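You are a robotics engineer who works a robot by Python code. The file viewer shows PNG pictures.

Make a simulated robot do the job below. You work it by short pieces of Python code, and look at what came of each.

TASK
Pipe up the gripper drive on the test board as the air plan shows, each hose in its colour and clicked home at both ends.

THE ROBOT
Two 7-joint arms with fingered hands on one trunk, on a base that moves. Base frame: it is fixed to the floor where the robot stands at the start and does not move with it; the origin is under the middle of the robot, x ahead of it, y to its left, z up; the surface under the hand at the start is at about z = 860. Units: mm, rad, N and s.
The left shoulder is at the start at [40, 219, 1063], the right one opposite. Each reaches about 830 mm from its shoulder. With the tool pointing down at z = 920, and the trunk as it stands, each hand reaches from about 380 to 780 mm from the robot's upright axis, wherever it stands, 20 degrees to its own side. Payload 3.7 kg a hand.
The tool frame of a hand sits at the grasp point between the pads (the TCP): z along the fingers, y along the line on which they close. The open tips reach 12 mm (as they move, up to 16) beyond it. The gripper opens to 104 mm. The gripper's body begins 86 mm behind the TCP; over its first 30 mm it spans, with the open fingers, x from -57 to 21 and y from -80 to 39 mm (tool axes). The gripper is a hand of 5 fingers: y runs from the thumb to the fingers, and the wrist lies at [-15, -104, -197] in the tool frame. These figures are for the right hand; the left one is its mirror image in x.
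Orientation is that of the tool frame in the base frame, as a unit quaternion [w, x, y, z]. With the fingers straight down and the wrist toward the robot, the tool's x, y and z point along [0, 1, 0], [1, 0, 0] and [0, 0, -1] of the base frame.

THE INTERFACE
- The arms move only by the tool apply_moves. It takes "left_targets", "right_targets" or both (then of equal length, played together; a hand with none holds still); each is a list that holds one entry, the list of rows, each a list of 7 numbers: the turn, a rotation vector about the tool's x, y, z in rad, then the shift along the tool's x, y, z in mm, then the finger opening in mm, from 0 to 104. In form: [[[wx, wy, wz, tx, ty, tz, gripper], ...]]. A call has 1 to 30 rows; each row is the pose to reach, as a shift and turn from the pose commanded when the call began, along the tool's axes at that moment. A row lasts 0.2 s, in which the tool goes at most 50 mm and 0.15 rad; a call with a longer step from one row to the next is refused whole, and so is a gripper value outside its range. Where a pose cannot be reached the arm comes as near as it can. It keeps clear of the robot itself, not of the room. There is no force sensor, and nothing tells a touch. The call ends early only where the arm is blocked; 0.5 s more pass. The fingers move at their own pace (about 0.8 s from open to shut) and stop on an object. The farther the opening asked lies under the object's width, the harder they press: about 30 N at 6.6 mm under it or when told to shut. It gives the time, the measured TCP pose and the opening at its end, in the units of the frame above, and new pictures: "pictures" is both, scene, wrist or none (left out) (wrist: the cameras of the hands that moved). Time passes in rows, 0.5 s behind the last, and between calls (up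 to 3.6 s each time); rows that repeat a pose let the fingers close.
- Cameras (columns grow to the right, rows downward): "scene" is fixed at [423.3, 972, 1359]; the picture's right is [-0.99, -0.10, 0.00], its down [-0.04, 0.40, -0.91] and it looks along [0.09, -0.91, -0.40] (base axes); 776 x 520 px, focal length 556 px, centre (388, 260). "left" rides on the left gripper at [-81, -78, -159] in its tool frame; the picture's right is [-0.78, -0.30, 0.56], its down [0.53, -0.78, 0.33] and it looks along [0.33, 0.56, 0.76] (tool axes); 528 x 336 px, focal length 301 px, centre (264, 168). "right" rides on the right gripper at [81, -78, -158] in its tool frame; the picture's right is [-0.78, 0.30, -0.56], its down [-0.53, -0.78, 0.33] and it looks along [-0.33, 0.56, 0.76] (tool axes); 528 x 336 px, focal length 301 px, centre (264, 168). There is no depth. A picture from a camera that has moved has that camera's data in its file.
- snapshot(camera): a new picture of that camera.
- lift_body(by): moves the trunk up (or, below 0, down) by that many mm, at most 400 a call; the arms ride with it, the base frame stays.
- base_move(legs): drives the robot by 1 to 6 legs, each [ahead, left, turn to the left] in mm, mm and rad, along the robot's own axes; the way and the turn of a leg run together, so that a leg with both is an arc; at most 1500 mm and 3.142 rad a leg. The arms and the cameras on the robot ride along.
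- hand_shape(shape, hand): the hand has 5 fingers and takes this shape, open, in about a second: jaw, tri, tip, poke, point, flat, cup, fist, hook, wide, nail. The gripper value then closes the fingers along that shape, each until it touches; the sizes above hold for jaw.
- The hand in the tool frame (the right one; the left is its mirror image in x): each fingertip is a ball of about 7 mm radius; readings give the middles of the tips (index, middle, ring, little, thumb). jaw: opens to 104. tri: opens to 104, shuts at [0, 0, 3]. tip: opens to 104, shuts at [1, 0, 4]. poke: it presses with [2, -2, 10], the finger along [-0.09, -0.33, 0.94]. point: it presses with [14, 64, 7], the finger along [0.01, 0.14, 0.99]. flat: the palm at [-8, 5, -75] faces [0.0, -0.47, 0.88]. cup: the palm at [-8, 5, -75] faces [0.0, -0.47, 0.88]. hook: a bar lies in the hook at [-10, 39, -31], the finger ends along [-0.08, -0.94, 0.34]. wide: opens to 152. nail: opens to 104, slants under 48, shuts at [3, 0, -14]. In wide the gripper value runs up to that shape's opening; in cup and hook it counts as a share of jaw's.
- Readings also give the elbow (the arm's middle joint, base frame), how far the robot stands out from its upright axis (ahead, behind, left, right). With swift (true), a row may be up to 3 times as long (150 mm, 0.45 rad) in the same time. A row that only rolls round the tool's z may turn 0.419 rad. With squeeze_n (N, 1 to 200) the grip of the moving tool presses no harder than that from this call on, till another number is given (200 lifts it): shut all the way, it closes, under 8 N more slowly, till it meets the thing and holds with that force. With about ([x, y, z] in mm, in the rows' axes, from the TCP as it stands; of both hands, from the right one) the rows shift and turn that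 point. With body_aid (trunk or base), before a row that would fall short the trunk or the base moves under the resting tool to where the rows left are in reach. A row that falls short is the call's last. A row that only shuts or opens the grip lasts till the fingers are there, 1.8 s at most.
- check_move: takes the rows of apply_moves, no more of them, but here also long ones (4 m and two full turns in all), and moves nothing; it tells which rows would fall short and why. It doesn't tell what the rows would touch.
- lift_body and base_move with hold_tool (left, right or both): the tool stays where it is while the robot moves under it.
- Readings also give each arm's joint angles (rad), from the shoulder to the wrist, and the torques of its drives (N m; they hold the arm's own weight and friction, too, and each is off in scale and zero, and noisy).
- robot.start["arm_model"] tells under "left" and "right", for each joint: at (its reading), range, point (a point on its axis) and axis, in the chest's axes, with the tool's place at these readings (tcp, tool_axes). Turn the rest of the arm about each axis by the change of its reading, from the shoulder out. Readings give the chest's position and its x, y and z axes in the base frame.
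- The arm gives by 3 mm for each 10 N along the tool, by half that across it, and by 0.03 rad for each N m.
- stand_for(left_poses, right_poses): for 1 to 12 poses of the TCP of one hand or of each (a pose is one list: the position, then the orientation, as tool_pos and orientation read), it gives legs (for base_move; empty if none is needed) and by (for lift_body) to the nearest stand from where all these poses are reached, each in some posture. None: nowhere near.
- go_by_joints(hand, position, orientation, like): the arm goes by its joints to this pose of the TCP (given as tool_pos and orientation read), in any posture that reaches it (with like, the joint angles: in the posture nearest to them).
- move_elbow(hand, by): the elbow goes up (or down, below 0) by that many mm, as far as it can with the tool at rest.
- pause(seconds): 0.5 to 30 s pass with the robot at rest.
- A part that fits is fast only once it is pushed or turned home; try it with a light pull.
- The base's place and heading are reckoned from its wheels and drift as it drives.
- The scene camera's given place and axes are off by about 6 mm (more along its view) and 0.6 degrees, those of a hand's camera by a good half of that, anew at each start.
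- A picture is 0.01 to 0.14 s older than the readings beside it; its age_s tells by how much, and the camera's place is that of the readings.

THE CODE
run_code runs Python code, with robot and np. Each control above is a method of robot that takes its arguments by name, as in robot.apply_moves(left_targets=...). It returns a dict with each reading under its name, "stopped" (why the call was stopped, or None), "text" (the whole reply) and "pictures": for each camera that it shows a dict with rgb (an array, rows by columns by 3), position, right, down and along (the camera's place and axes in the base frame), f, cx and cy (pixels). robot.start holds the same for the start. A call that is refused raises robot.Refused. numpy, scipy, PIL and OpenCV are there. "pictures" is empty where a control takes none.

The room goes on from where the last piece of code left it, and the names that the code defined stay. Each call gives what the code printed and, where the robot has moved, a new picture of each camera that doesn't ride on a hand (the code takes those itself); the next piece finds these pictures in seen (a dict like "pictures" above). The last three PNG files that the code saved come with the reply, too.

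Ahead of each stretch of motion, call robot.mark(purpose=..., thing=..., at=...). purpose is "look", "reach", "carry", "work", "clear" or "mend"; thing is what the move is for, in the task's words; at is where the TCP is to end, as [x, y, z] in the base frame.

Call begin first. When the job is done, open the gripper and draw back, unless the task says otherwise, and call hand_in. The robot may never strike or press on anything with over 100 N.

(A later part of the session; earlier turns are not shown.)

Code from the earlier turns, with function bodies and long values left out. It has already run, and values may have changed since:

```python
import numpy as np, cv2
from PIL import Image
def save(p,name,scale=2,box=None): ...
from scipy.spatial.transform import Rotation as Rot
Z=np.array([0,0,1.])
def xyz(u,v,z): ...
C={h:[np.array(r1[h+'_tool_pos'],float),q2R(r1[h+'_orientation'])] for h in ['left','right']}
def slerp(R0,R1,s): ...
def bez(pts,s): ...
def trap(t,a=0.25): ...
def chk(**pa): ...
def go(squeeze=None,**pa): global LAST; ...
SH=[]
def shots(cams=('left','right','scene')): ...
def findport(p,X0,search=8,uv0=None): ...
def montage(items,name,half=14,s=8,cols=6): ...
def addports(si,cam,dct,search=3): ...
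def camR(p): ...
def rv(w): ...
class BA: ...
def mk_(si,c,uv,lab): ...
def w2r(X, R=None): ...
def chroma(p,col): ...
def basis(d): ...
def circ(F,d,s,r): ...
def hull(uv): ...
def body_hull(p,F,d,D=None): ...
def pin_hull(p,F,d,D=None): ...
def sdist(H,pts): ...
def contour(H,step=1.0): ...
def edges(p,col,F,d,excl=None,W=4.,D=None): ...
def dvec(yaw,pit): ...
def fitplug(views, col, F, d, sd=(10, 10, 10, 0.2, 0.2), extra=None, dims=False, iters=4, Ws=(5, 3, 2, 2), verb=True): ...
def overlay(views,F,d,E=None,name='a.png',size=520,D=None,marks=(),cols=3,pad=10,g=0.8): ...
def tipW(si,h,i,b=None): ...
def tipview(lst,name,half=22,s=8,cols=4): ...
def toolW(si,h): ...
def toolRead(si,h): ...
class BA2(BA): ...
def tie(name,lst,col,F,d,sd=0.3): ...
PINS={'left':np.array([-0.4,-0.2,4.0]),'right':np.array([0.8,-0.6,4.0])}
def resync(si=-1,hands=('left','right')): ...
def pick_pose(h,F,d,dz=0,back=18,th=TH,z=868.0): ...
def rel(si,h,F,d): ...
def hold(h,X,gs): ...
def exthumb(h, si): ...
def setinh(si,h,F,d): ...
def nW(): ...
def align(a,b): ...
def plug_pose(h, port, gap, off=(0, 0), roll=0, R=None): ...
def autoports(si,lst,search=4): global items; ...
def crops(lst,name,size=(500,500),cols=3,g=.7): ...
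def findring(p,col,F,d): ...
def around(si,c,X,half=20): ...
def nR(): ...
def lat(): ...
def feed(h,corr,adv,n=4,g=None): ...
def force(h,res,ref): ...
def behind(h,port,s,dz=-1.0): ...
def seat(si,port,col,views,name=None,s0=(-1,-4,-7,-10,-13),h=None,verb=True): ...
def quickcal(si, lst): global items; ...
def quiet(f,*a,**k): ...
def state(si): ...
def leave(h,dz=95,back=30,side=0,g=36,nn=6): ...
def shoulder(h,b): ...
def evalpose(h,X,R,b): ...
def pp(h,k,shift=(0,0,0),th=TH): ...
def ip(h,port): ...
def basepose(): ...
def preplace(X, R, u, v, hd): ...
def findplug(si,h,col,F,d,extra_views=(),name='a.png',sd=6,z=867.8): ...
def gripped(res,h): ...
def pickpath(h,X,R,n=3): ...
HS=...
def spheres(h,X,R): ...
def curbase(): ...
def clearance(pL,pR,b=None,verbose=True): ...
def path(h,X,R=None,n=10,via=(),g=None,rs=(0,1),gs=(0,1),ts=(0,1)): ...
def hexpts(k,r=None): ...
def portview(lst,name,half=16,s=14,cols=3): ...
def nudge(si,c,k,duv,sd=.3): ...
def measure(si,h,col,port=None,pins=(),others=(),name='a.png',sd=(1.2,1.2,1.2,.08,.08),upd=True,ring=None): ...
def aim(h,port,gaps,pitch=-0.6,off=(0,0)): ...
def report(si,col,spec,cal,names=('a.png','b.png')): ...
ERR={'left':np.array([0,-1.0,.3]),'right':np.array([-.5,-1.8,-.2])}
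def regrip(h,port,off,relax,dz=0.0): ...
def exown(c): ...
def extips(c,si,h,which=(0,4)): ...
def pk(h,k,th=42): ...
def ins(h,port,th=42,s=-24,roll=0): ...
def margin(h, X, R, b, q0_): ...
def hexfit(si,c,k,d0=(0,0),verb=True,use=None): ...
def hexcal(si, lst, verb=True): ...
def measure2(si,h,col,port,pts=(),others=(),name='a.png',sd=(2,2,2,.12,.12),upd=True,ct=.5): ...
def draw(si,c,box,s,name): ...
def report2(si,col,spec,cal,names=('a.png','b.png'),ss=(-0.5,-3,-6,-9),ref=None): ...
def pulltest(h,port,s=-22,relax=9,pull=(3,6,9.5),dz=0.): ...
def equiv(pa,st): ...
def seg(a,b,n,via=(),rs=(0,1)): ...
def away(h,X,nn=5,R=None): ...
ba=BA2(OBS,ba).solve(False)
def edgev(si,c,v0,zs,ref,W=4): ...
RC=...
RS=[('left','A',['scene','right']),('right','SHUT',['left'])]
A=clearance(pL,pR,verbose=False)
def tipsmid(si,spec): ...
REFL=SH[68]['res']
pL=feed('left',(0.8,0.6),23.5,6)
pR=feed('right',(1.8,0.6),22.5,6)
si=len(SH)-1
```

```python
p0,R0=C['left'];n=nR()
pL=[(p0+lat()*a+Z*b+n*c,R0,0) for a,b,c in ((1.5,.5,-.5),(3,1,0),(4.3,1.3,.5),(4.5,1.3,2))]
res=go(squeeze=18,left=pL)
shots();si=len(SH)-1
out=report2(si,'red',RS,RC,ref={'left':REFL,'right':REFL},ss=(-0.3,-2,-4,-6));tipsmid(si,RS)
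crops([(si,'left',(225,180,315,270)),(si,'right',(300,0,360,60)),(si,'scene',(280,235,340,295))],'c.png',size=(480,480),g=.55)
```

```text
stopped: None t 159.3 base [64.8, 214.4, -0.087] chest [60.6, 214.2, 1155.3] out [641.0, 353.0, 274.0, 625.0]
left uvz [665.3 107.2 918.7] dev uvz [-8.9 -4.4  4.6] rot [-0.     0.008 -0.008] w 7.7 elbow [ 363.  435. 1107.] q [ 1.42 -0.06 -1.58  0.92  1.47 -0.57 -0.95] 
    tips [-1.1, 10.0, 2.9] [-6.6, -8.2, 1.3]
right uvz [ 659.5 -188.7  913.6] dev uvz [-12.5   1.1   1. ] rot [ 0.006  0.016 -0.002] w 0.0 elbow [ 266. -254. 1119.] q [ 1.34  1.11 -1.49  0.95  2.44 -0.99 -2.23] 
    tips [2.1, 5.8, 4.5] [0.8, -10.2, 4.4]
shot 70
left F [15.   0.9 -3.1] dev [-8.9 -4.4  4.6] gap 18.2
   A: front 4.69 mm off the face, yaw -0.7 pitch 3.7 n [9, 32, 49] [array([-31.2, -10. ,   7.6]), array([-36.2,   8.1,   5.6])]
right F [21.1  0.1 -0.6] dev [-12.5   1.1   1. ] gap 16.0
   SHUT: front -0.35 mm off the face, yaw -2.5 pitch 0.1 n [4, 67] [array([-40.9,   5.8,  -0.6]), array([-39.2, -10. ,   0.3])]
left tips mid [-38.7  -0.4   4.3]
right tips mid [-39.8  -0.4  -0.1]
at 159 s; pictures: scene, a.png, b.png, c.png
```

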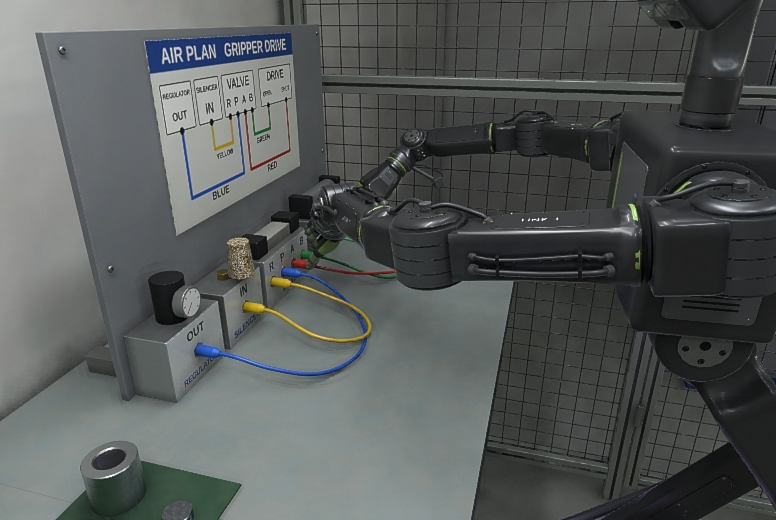

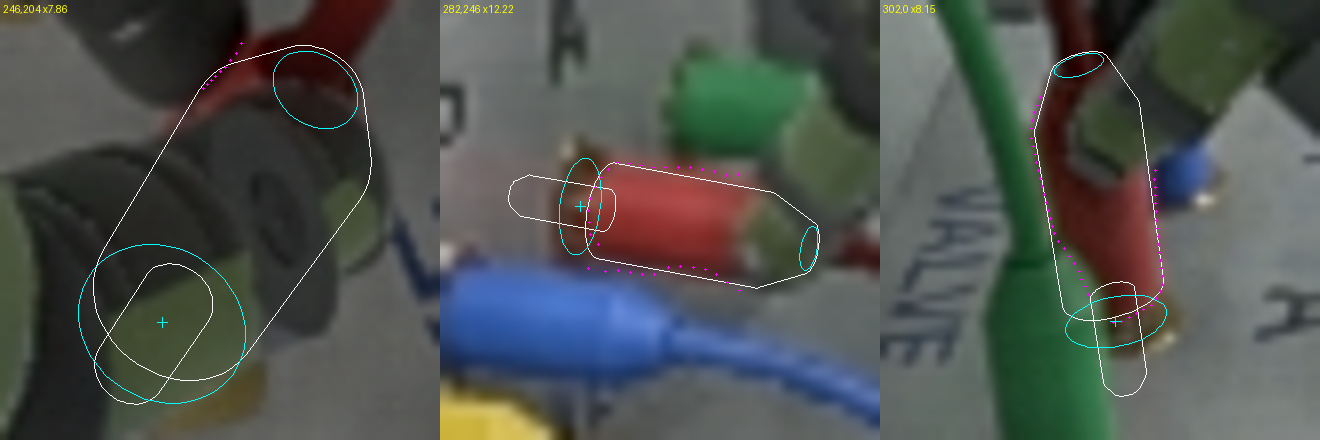

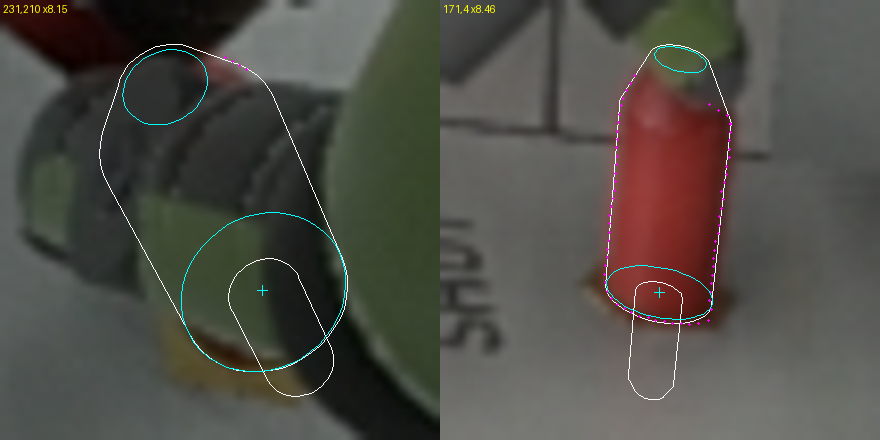

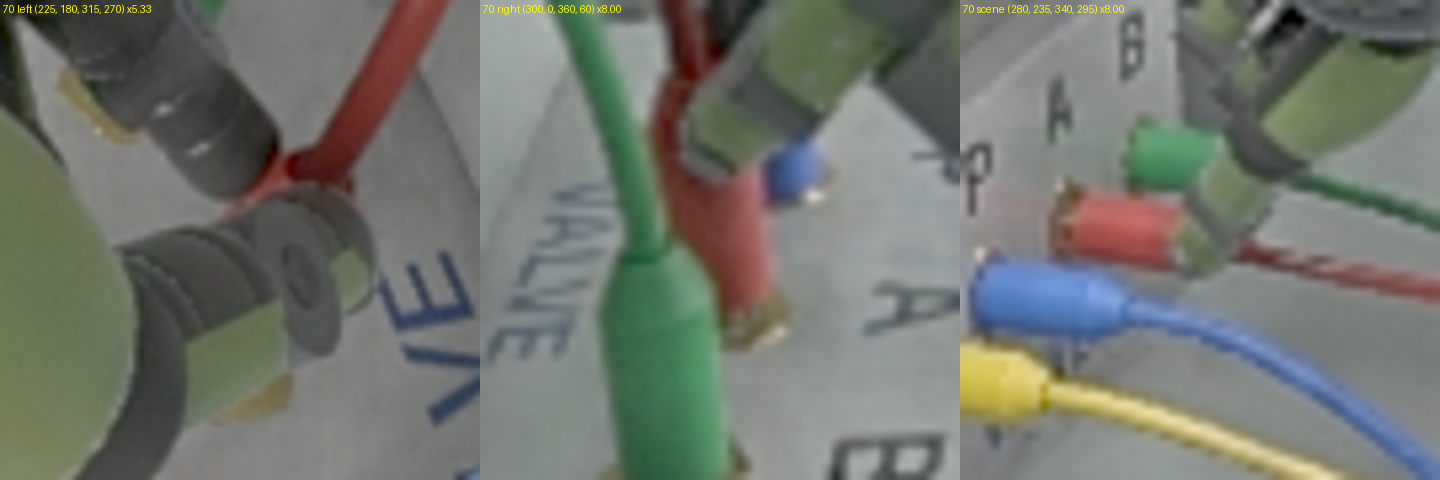

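```python
n=nR();p0,R0=C['left'];R1=Rot.from_rotvec(-lat()*np.radians(13)).as_matrix()@R0
X=w2r(ba.pt('A')-nW()*48.5+Z*-0.7)-R1@PINS['left']-xyz(*ERR['left'])
a=p0-n*9-lat()*2.5;b=p0-n*15-lat()*4.5-Z*1
pL=[(a,R0,0),(b,R0,22),(b*.6+X*.4,slerp(R0,R1,.35),22),(b*.2+X*.8,slerp(R0,R1,.75),22),(X,R1,20),(X,R1,10)]+[(X,R1,0)]*5
pR=pulltest('right','SHUT',-21)
A=clearance(pL,pR,verbose=False);print(A[:,8].round(0),A[:,13].round(0));chk(left=pL,right=pR)
robot.mark(purpose='mend',thing='red hose plug at A, re-seat the fingertips',at=[float(v) for v in X])
res=go(squeeze=12,left=pL,right=pR)
shots();si=len(SH)-1
out=report2(si,'red',RS,RC,ref={'left':REFL,'right':REFL},ss=(-0.3,-2,-4,-6));tipsmid(si,RS)
crops([(si,'left',(225,180,315,270)),(si,'right',(300,0,360,60)),(si,'scene',(280,235,340,295))],'c.png',size=(480,480),g=.55)
```

```text
[58. 57. 55. 52. 51. 51. 51. 51. 51. 51. 51.] [-250. -250. -242. -236. -236. -236. -236. -236. -239. -242. -245.]
left max step (np.float64(9.3), 0.091)
right max step (np.float64(9.2), 0.0)
every row is in reach
left fingertips at the last pose, as now bent (base frame): [[659.0, -23.0, 909.0], [624.0, -3.0, 950.0], [628.0, -1.0, 968.0], [631.0, 1.0, 980.0], [658.0, -4.0, 905.0]]
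right fingertips at the last pose, as now bent (base frame): [[625.0, -303.0, 908.0], [596.0, -307.0, 958.0], [603.0, -311.0, 974.0], [606.0, -313.0, 986.0], [623.0, -319.0, 909.0]]
stopped: None t 162.7 base [64.9, 214.4, -0.087] chest [68.8, 212.4, 1160.2] out [626.0, 345.0, 277.0, 627.0]
left uvz [649.9 106.1 913.7] dev uvz [ 0.9 -0.1  2.3] rot [-0.004  0.002 -0.   ] w 0.0 elbow [ 359.  468. 1091.] q [ 1.35  0.05 -1.63  1.23  0.71 -0.48 -0.36] 
    tips [-3.3, 7.0, 5.5] [-1.7, -9.1, 4.7]
right uvz [ 667.9 -191.5  914.5] dev uvz [-0.7  0.1  2. ] rot [ 0.002 -0.002 -0.003] w 11.4 elbow [ 263. -251. 1126.] q [ 1.33  1.11 -1.48  0.95  2.45 -0.97 -2.26] 
    tips [1.7, 10.7, 3.4] [-2.0, -10.8, 1.7]
shot 71
left F [ 0.9  0.7 -1. ] dev [ 0.9 -0.1  2.3] gap 16.1
   A: front 5.17 mm off the face, yaw 1.2 pitch 1.8 n [13, 40, 55] [array([-44.9,  -7.3,  -1.3]), array([-43.8,   8.6,   0.4])]
right F [-5.8  0.8 -1.7] dev [-0.7  0.1  2. ] gap 21.5
   SHUT: front -0.61 mm off the face, yaw -0.8 pitch 2.8 n [26, 45] [array([-32.4,  10.3,   2.6]), array([-30.1, -11. ,   6.2])]
left tips mid [-49.5  -0.5  -2. ]
right tips mid [-30.8   0.1   3. ]
at 163 s; pictures: scene, a.png, b.png, c.png
```

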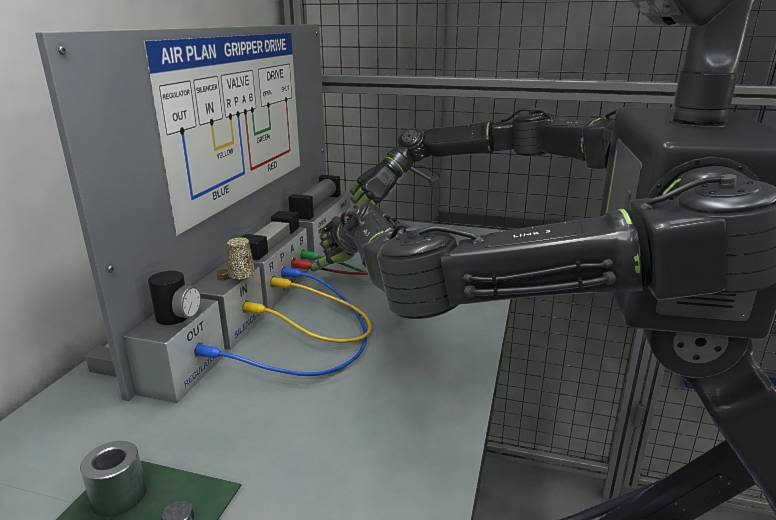

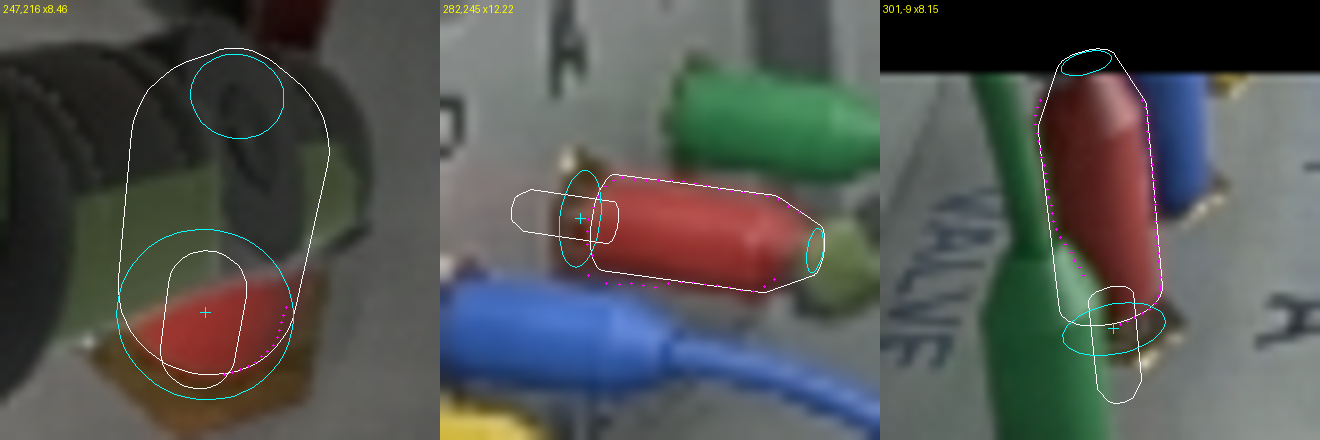

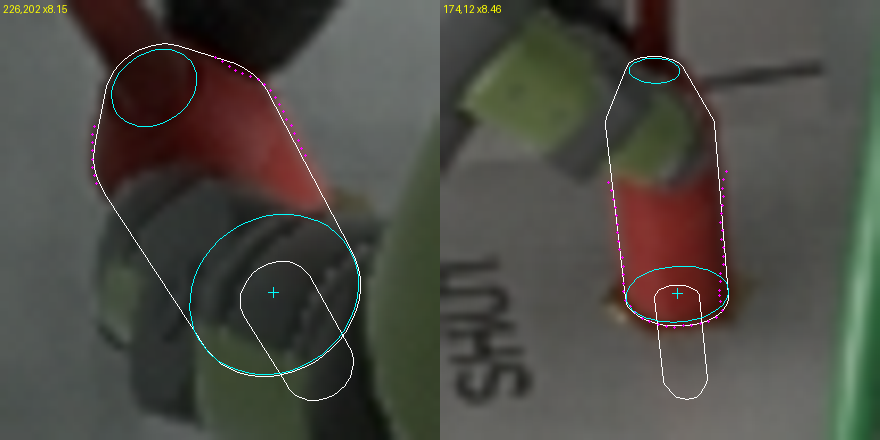

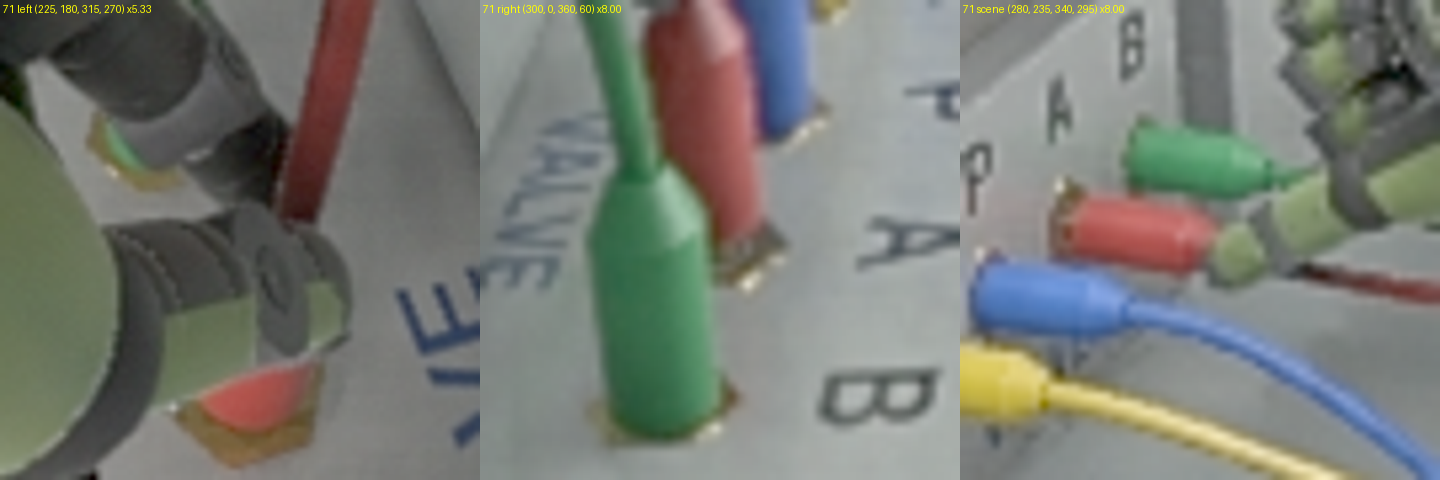

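```python
REFL=SH[71]['res'];n=nR();p0,R0=C['left']
pL=[(p0+n*s+lat()*(0.5+2.6*max(0,(s-6)/13))+Z*1.0,R0,0) for s in (3.2,6.4,9.6,12.8,16,19)]
pR=away('right',C['right'][0]-n*55+Z*75+lat()*15)
A=clearance(pL,pR,verbose=False);print(A[:,13].round(0));assert A[:,13].min()>-300
robot.mark(purpose='work',thing='red hose plug at A, press home',at=[float(v) for v in pL[-1][0]])
res=go(squeeze=18,left=pL,right=pR)
shots();si=len(SH)-1
RC2=[('left','SHUT',(0,0)),('left','OPEN',(0,0)),('left','P',(0,0)),('right','OPEN',(0,0)),('right','B',(0,0)),('right','SHUT',(0,0))]
out=report2(si,'red',RS[:1],RC2,ref={'left':REFL},ss=(-0.3,-2,-4,-6));tipsmid(si,RS[:1])
crops([(si,'left',(225,180,315,270)),around(si,'right',ba.pt('A')-nW()*12,30),(si,'scene',(280,235,340,295))],'c.png',size=(480,480),g=.55)
```

```text
[-250. -257. -268. -277. -285. -288.]
stopped: None t 165.1 base [64.8, 214.4, -0.087] chest [64.1, 213.4, 1159.9] out [632.0, 348.0, 274.0, 605.0]
left uvz [654.4 104.8 915.4] dev uvz [-13.6  -4.6   3. ] rot [-0.005  0.011 -0.008] w 0.0 elbow [ 358.  459. 1098.] q [ 1.38  0.02 -1.66  1.17  0.82 -0.44 -0.42] 
    tips [-2.2, 6.8, 5.2] [-2.0, -9.3, 3.4]
right uvz [ 612.9 -175.9  988.7] dev uvz [-0.8  0.8  1.2] rot [ 0.    -0.    -0.004] w 35.3 elbow [ 206. -287. 1150.] q [ 1.45  1.33 -1.46  1.34  2.29 -0.96 -1.98] 
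    tips [-0.1, 23.8, 4.6] [-0.4, -24.8, 2.9]
shot 72
left F [20.2 -0.5  2. ] dev [-13.6  -4.6   3. ] gap 16.1
   A: front 4.58 mm off the face, yaw 3.3 pitch 1.7 n [13, 37, 51] [array([-39.6,  -6. ,   0.1]), array([-39.4,   9.9,   1.3])]
left tips mid [-44.1  -0.7  -0.6]
at 165 s; pictures: scene, a.png, c.png
```

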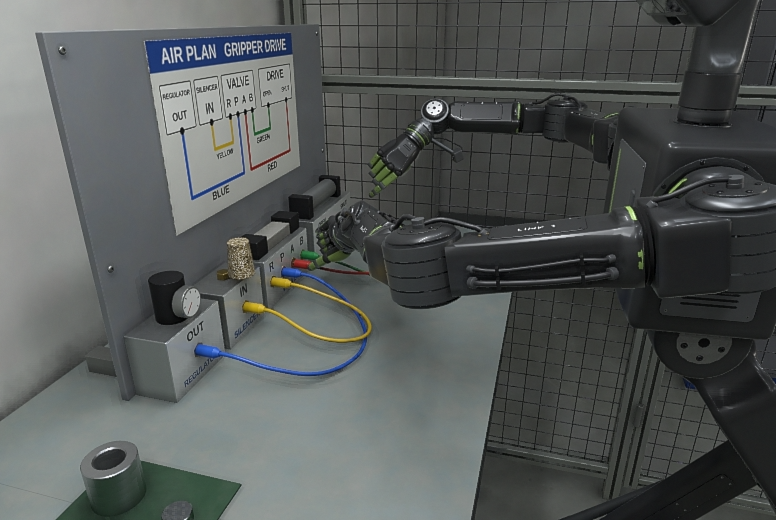

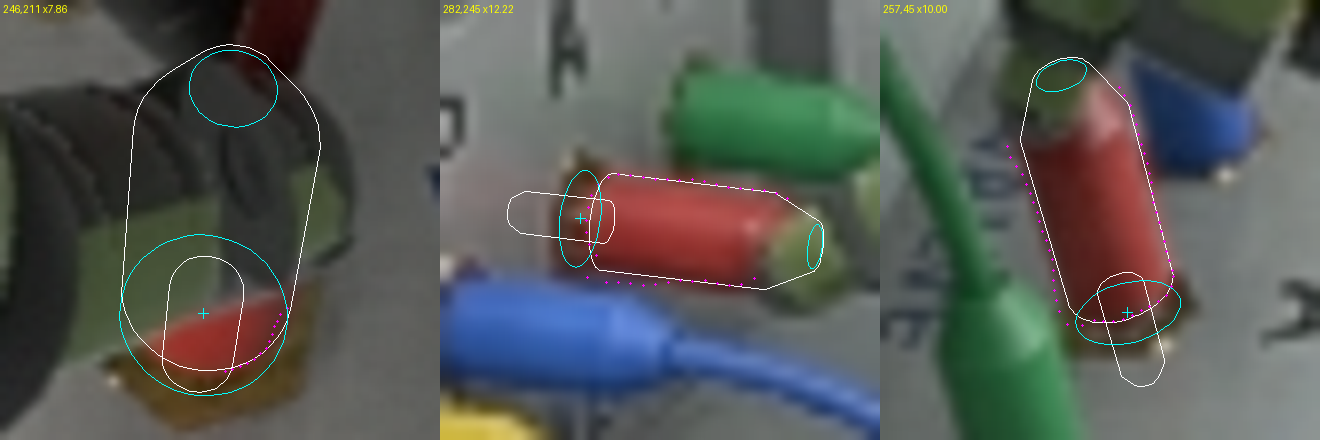

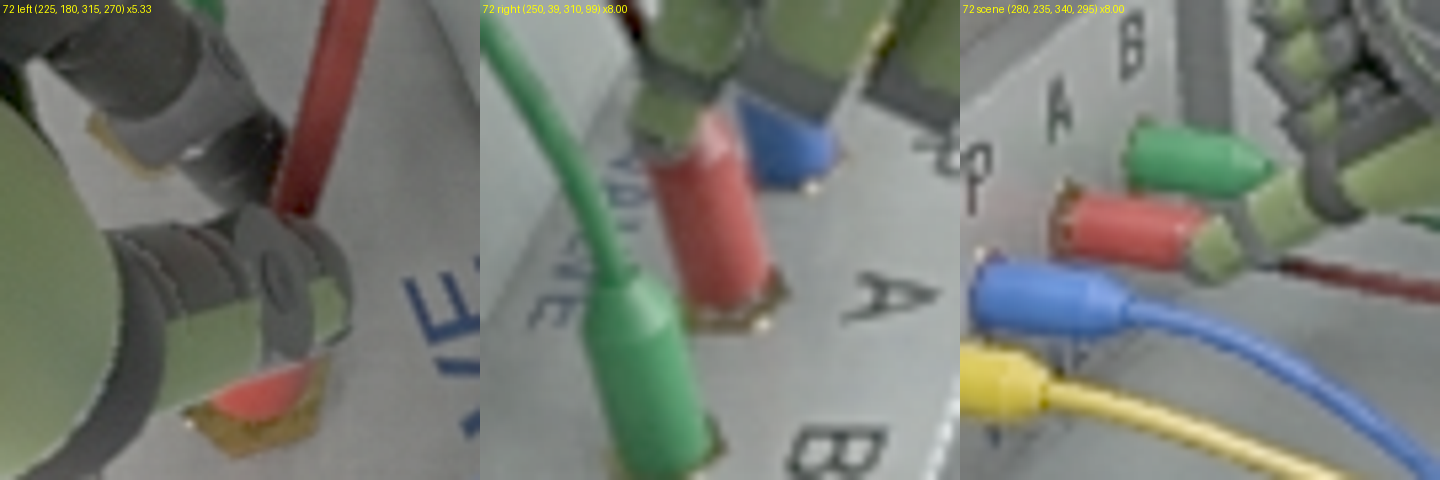

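```python
n=nW();F0=ba.pt('A')-n*4.6
overlay([(ba.cam(72,c),None) for c in ('right','scene','left')],F0,n,None,'a.png',marks=[ba.pt('A'),hexpts('A'),circ(F0,n,-36,3.65)],pad=8,size=520,g=.55)
overlay([(ba.cam(71,c),None) for c in ('right','scene','left')],F0-n*.4,n,None,'b.png',marks=[ba.pt('A'),hexpts('A'),circ(F0,n,-36,3.65)],pad=8,size=520,g=.55)
print(np.array(SH[72]['res']['left_joint torques'])-SH[71]['res']['left_joint torques'])
```

```text
[ 5.17  6.85  2.77 -6.43 -2.3   0.04 -0.66]
at 165 s; pictures: a.png, b.png
```

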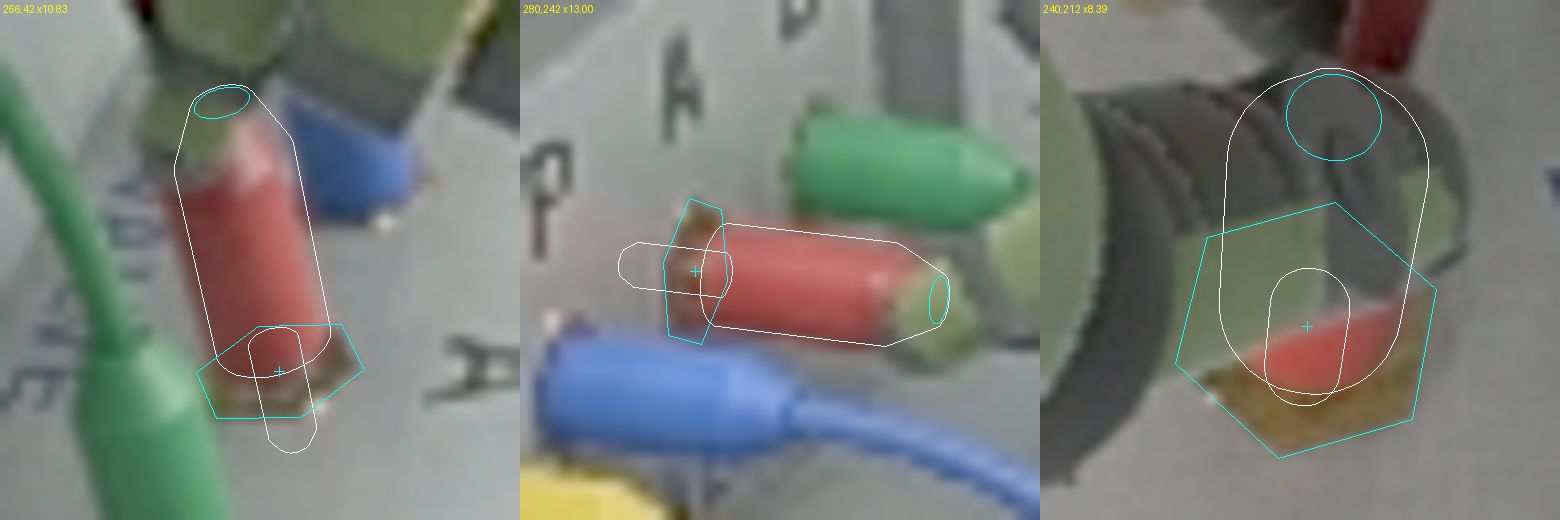

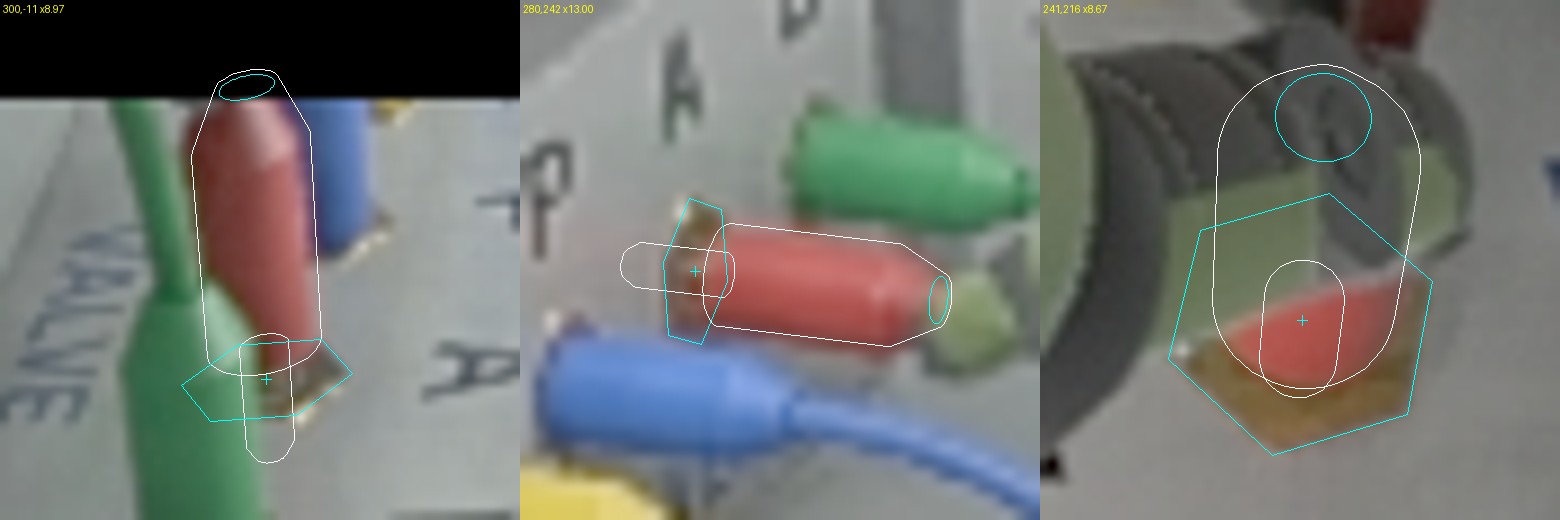

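```python
n=nR();p0,R0=C['left']
pL=[(p0+n*s+lat()*a+Z*b,R0,0) for s,a,b in ((-3.5,0.5,0),(-3.5,1.8,0.2),(-1,2.5,0.3),(1.5,2.8,0.3),(3.5,3.0,0.3))]
res=go(squeeze=18,left=pL)
shots();si=len(SH)-1
out=report2(si,'red',RS[:1],RC2,ref={'left':REFL},ss=(-0.3,-2,-4,-6));tipsmid(si,RS[:1])
crops([(si,'left',(225,180,315,270)),around(si,'right',ba.pt('A')-nW()*12,30),(si,'scene',(280,235,340,295))],'c.png',size=(480,480),g=.55)
```

```text
stopped: None t 166.3 base [64.8, 214.4, -0.087] chest [64.0, 213.0, 1159.8] out [636.0, 348.0, 274.0, 605.0]
left uvz [660.2 106.  915.1] dev uvz [-11.3  -6.4   2.4] rot [-0.005  0.01  -0.013] w 0.0 elbow [ 363.  458. 1100.] q [ 1.39  0.02 -1.68  1.15  0.85 -0.42 -0.44] 
    tips [-1.9, 8.5, 4.8] [-2.0, -9.3, 3.4]
right uvz [ 613.1 -175.9  988.3] dev uvz [-0.6  0.8  0.8] rot [ 0.    -0.    -0.004] w 35.3 elbow [ 206. -287. 1150.] q [ 1.45  1.33 -1.46  1.34  2.29 -0.96 -1.98] 
    tips [-0.1, 23.8, 4.6] [-0.4, -24.8, 2.9]
shot 73
left F [21.  -0.6 -0.2] dev [-11.3  -6.4   2.4] gap 17.8
   A: front -0.48 mm off the face, yaw 2.5 pitch 1.5 n [7, 37, 51] [array([-40.3,  -6.7,   1. ]), array([-40. ,  11. ,   1.7])]
left tips mid [-39.7   0.2   0.3]
at 166 s; pictures: scene, a.png, c.png
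```

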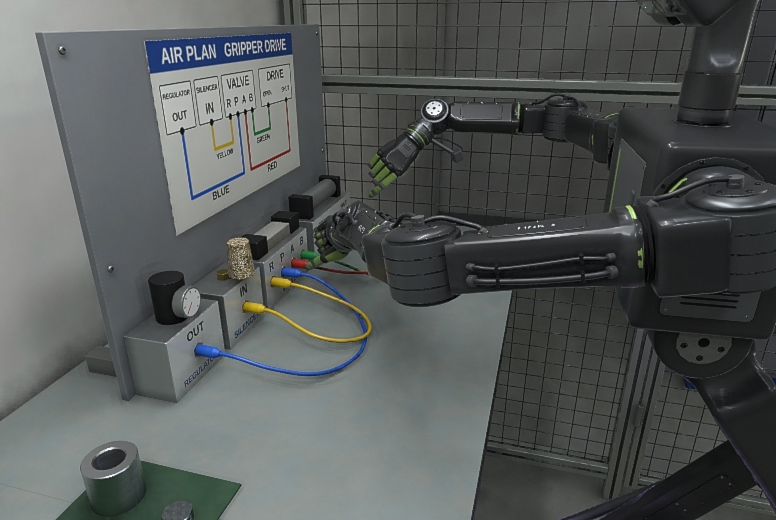

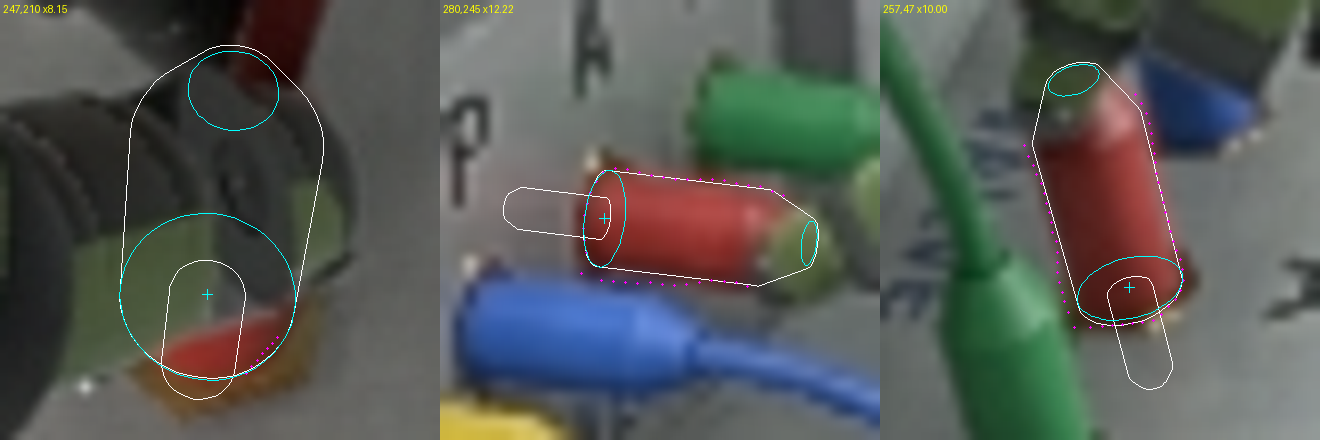

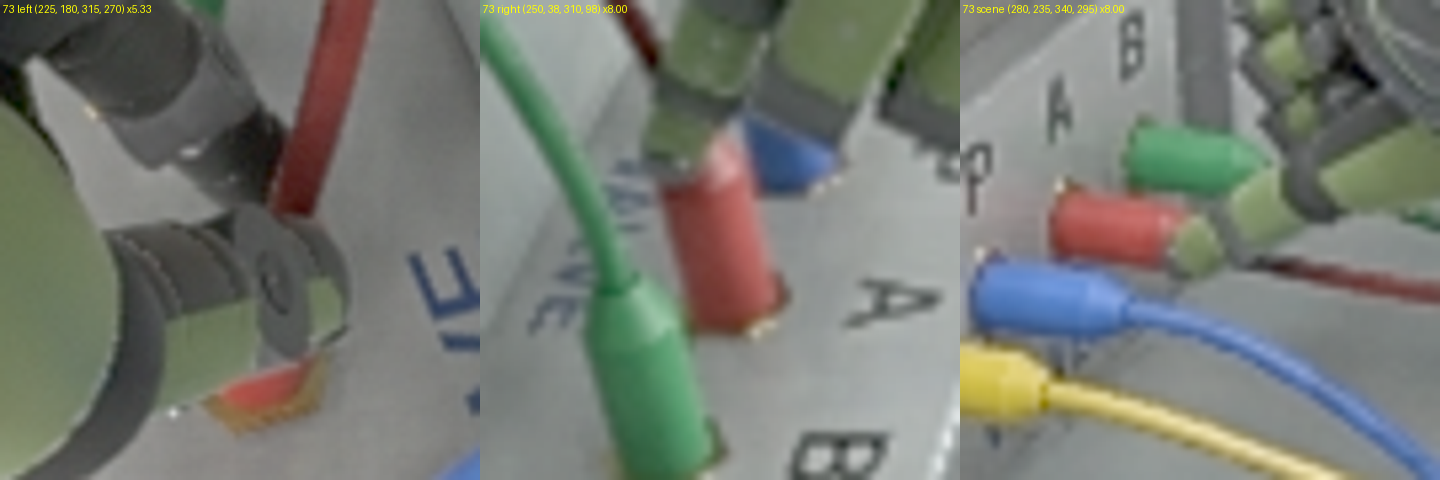

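```python
n=nR();p0,R=C['left'];X=behind('left','A',-21.5,-1.2)+lat()*0.8;a=p0-n*11-lat()*5
pL=[(a,R,0),(a,R,23),(a*.4+X*.6,R,23),(X,R,23)]+[(X,R,0)]*4+[(X-n*q,R,0) for q in (2.5,5,7)]
robot.mark(purpose='work',thing='red hose plug at A, light pull',at=[float(v) for v in pL[-1][0]])
res=go(squeeze=10,left=pL)
shots();si=len(SH)-1
out=report2(si,'red',RS[:1],RC2,ref={'left':REFL},ss=(-0.3,-2,-4));tipsmid(si,RS[:1])
crops([(si,'left',(225,180,315,270)),around(si,'right',ba.pt('A')-nW()*12,30),(si,'scene',(280,235,340,295))],'c.png',size=(480,480),g=.55)
```

```text
stopped: None t 170.5 base [65.0, 214.4, -0.087] chest [72.2, 210.2, 1160.6] out [652.0, 344.0, 271.0, 606.0]
left uvz [674.1 109.5 911.1] dev uvz [5.1 2.4 0.2] rot [ 0.001 -0.     0.004] w 12.5 elbow [ 360.  456. 1099.] q [ 1.38  0.01 -1.67  1.11  0.83 -0.41 -0.45] 
    tips [-0.3, 14.1, 3.9] [2.1, -12.1, 1.7]
right uvz [ 617.1 -175.3  985.8] dev uvz [ 3.5  1.4 -1.7] rot [ 0.001  0.004 -0.005] w 35.3 elbow [ 202. -285. 1153.] q [ 1.45  1.34 -1.46  1.35  2.29 -0.96 -1.98] 
    tips [-0.1, 23.8, 4.6] [-0.4, -24.8, 2.9]
shot 74
left F [-9.3  0.6  2.4] dev [5.1 2.4 0.2] gap 26.2
   A: front -0.91 mm off the face, yaw 1.0 pitch 0.6 n [40, 22, 33] [array([-25.4, -11.7,  -2.2]), array([-24.7,  14.3,   1.1])]
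left tips mid [-24.2   0.8  -0.6]
at 170 s; pictures: scene, a.png, c.png
```

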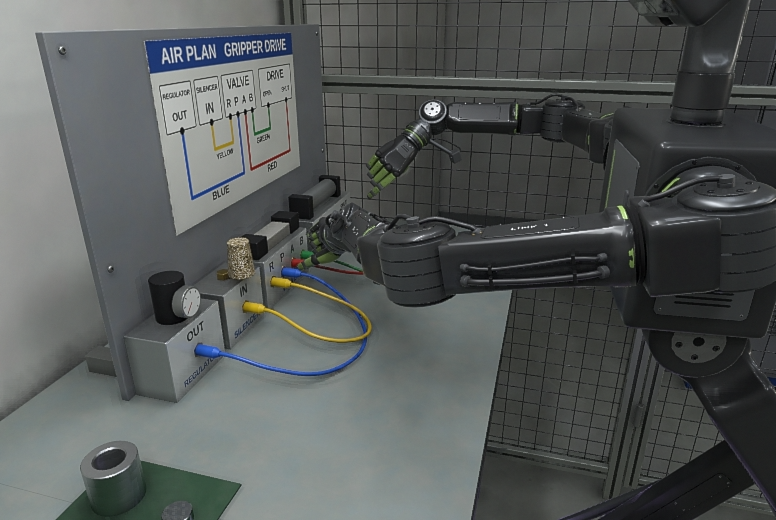

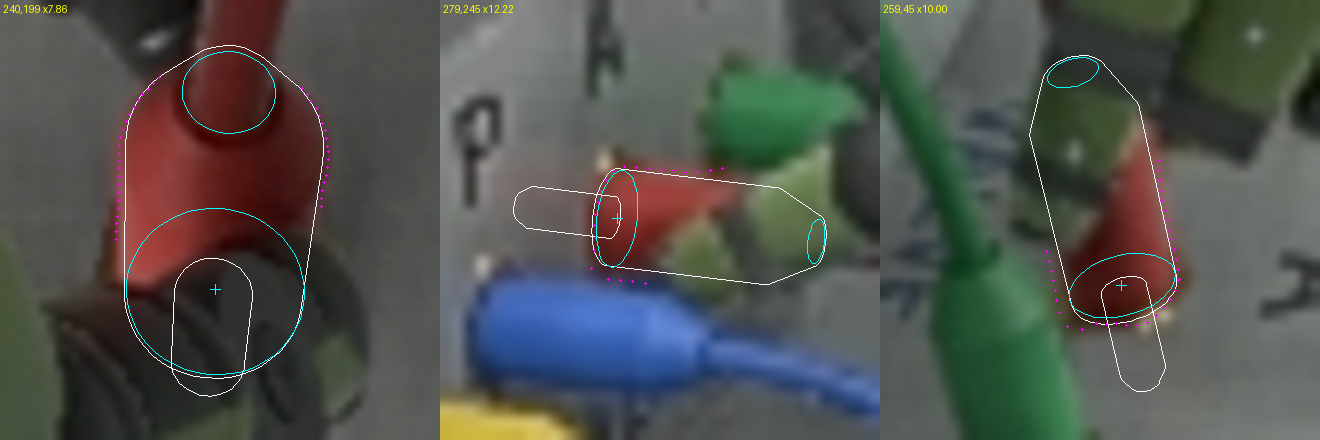

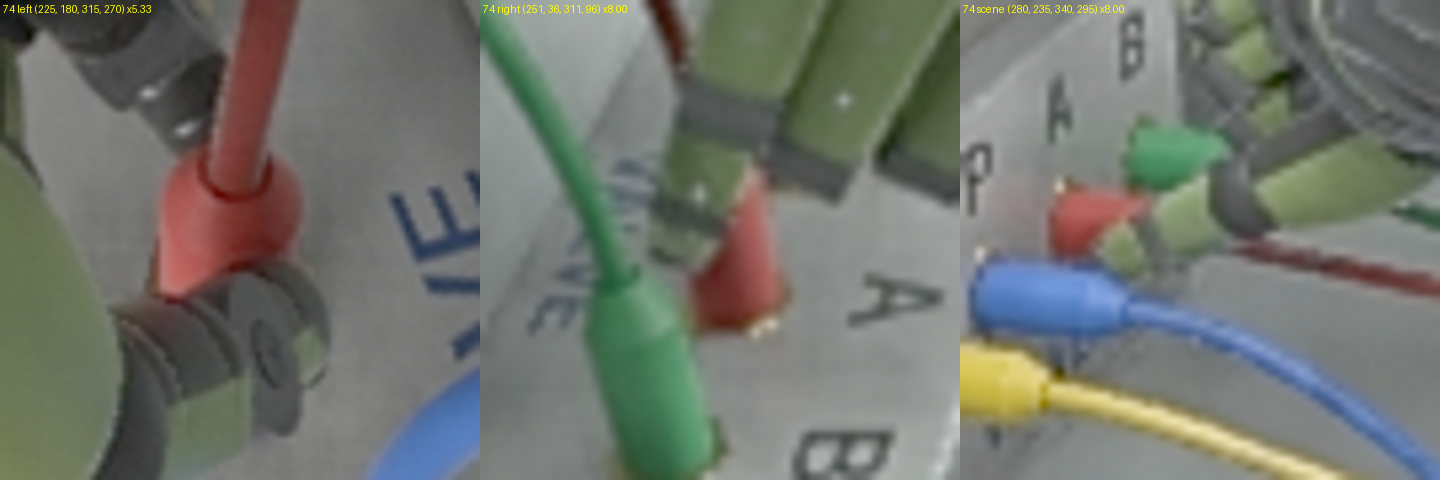

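```python
n=nR();p0,R=C['left'];N=7
XL=p0-n*120+Z*120+lat()*70
pL=[(p0+n*5,R,23)]+[(bez([p0+n*5,p0+Z*75-n*15,XL],trap(i/N)),R,23 if i<3 else min(60,23+(i-2)*10)) for i in range(1,N+1)]
pR=path('right',C['right'][0]-n*15+lat()*50+Z*45,None,N+1,g=60)
hs0=HS.copy();HS[-1]=HS[0];A=clearance(pL,pR);HS[:]=hs0;chk(left=pL,right=pR)
assert A[:,13].min()>-303
robot.mark(purpose='clear',thing='red hose',at=[float(v) for v in XL])
res=go(left=pL,right=pR)
shots();si=len(SH)-1
save(SH[si]['left'],'a.png',2);save(SH[si]['right'],'b.png',2);save(SH[si]['scene'],'c.png',5,box=(160,190,440,400))
```

```text
L uvz        R uvz       | L board sil table | R board sil table | hands elbowR reachL reachR bendL bendR span
[[ 672.  107.  919.  611. -168.  995.   19.  116.   59.   87.  417.  138.  202. -292.  539.  491.   37.   98.  292.]
 [ 644.  119.  967.  606. -152. 1010.   47.  137.  106.   92.  402.  153.  192. -293.  501.  477.   50.   96.  276.]
 [ 590.  150. 1010.  601. -135. 1025.  106.  144.  150.   99.  389.  168.  203. -294.  436.  465.   66.   94.  286.]
 [ 549.  177. 1031.  599. -127. 1032.  149.  156.  170.  103.  382.  176.  222. -294.  387.  458.   75.   93.  308.]]
left max step (np.float64(40.8), 0.0)
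right max step (np.float64(11.5), 0.0)
every row is in reach
left fingertips at the last pose, as now bent (base frame): [[574.0, 60.0, 1029.0], [532.0, 85.0, 1073.0], [537.0, 86.0, 1091.0], [541.0, 87.0, 1103.0], [579.0, 86.0, 1032.0]]
right fingertips at the last pose, as now bent (base frame): [[572.0, -208.0, 1030.0], [541.0, -231.0, 1074.0], [547.0, -236.0, 1092.0], [551.0, -239.0, 1103.0], [563.0, -257.0, 1031.0]]
stopped: None t 173.3 base [64.8, 214.4, -0.087] chest [69.8, 211.9, 1160.0] out [557.0, 345.0, 374.0, 585.0]
left uvz [ 550.9  176.7 1032.2] dev uvz [ 2.  -0.3  1.3] rot [-0.     0.002  0.001] w 60.2 elbow [ 338.  573. 1154.] q [ 1.55  0.38 -1.53  1.9   0.76 -0.82 -0.18] 
    tips [-0.3, 36.6, 3.3] [0.4, -37.8, 3.0]
right uvz [ 598.1 -125.3 1033.8] dev uvz [-0.4  1.4  1.3] rot [ 0.001  0.004 -0.005] w 59.9 elbow [ 194. -291. 1163.] q [ 1.54  1.37 -1.42  1.57  2.14 -0.95 -1.7 ] 
    tips [0.0, 37.0, 3.0] [-0.7, -36.6, 2.3]
shot 75
at 173 s; pictures: scene, a.png, b.png, c.png
```

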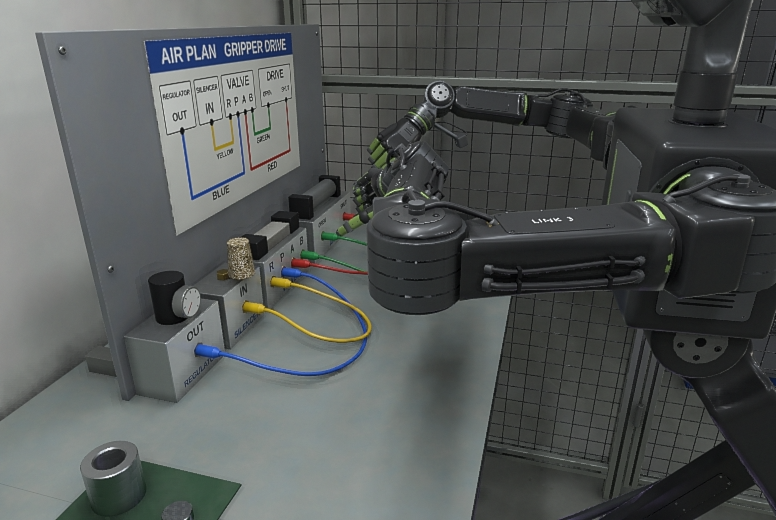

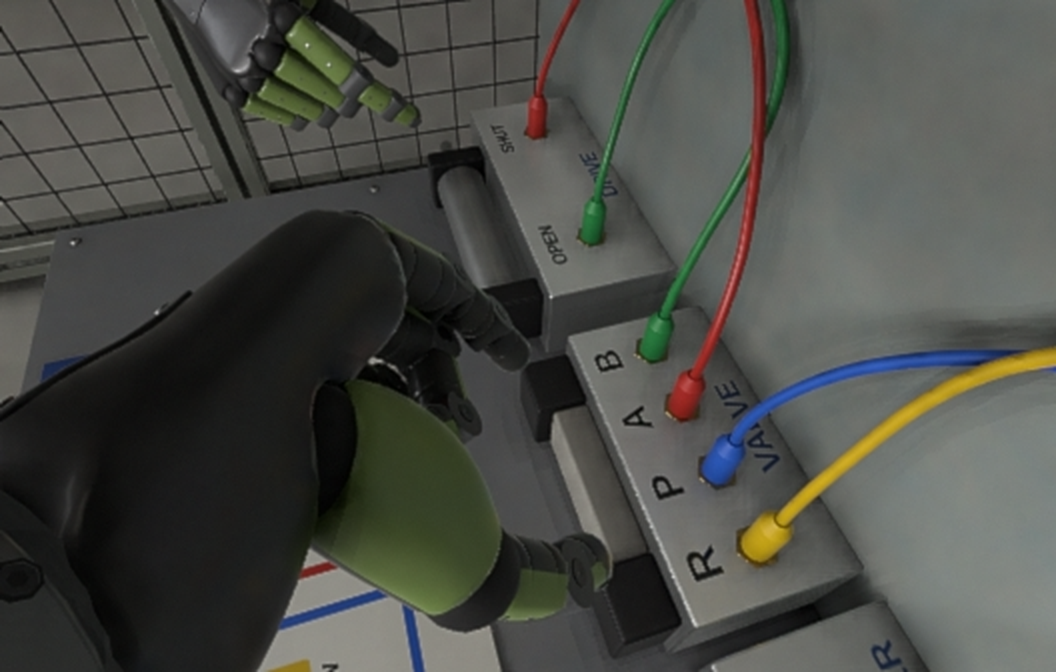

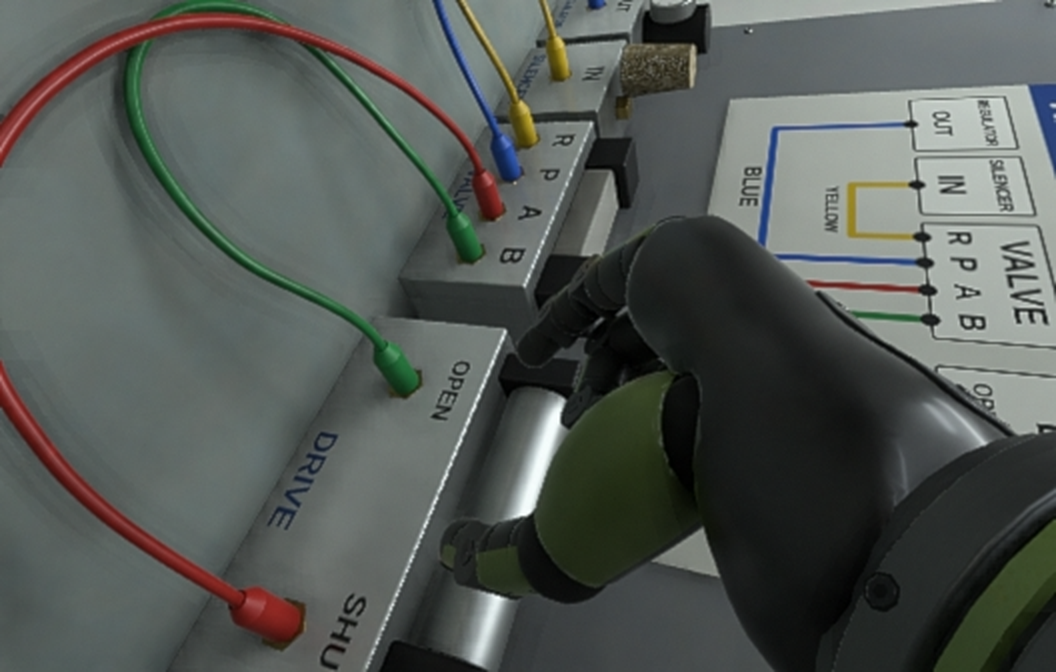

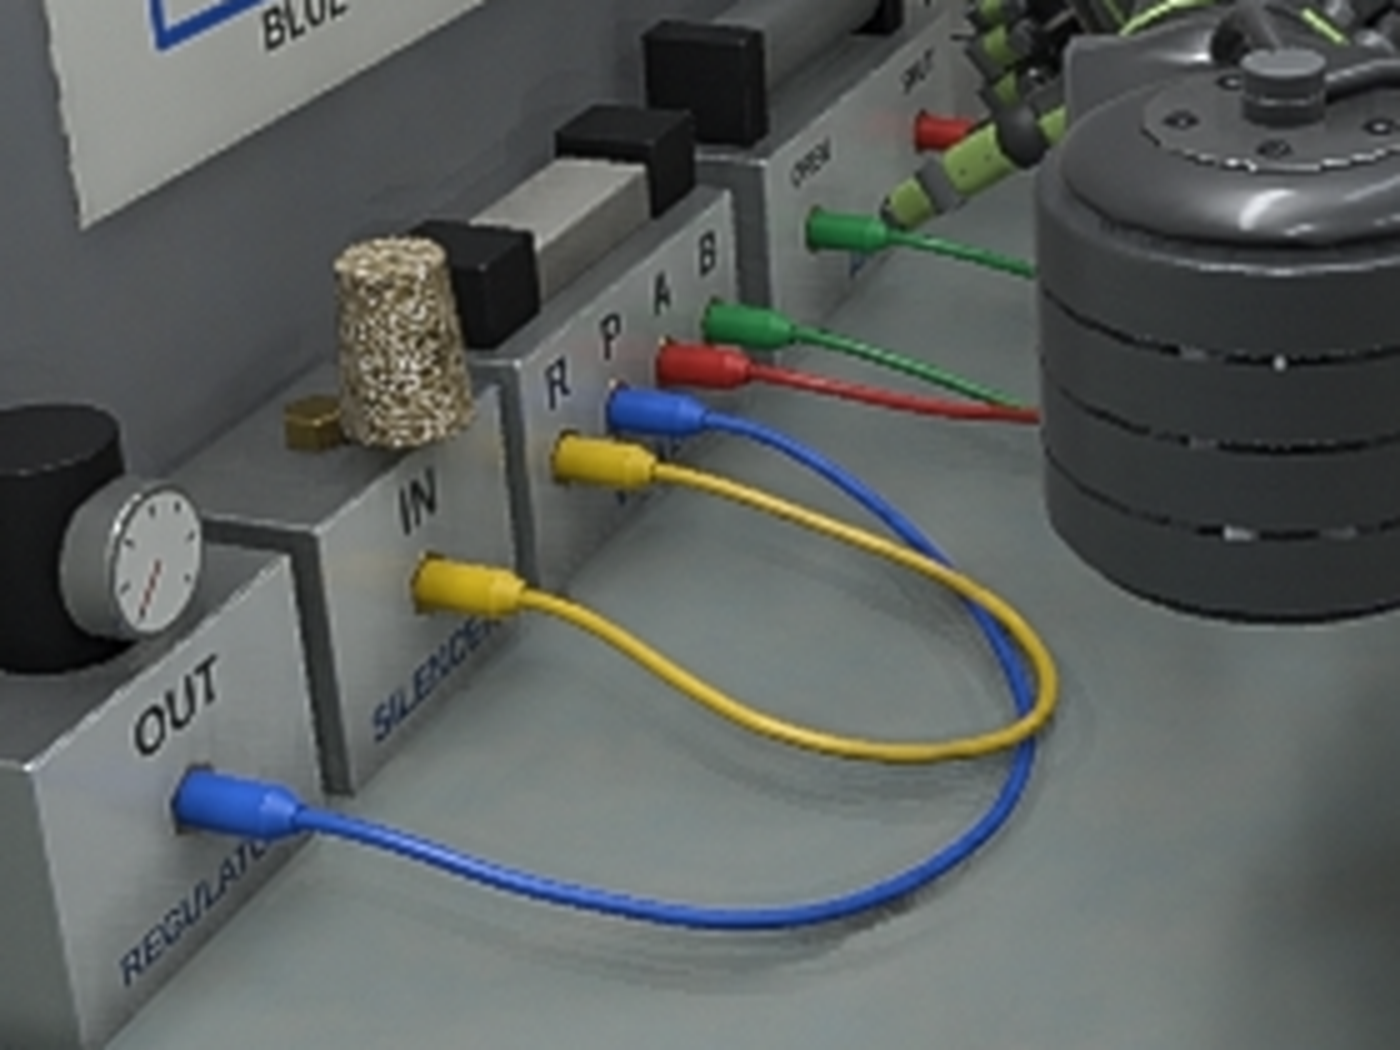

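```python
hexcal(si,[('left',k,(0,0)) for k in ('SHUT','OPEN','B','A','P','R')]+[('right',k,(0,0)) for k in ('SHUT','OPEN','B','A','P','R','IN')],verb=False)
for port,col,v in [('OUT','blue',['scene']),('P','blue',['left','right','scene']),('IN','yellow',['right','scene']),('R','yellow',['left','right','scene']),('A','red',['left','right','scene']),('SHUT','red',['left','right']),('B','green',['left','right','scene']),('OPEN','green',['left','right','scene'])]:
    seat(si,port,col,v,s0=(-0.5,-3,-5))
im=Image.new('RGB',(1552,520));im.paste(Image.fromarray(robot.start['pictures']['scene']['rgb']),(0,0));im.paste(Image.fromarray(SH[si]['scene']['rgb']),(776,0));im.save('a.png')
```

```text
75 left P too few
75 right P too few
OUT: front 0.19 mm off the face, yaw -1.1 pitch -0.9 n 55 
P: front 0.09 mm off the face, yaw 1.3 pitch -0.7 n 146 
IN: front -0.01 mm off the face, yaw -0.0 pitch -0.3 n 78 
R: front -0.69 mm off the face, yaw 0.5 pitch 0.7 n 119 
A: front -0.77 mm off the face, yaw 0.0 pitch -2.8 n 139 
SHUT: front -0.21 mm off the face, yaw 0.3 pitch 1.3 n 125 
B: front 0.06 mm off the face, yaw 0.4 pitch 0.2 n 137 
OPEN: front 0.36 mm off the face, yaw 0.2 pitch -1.4 n 144
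at 173 s; pictures: a.png
```

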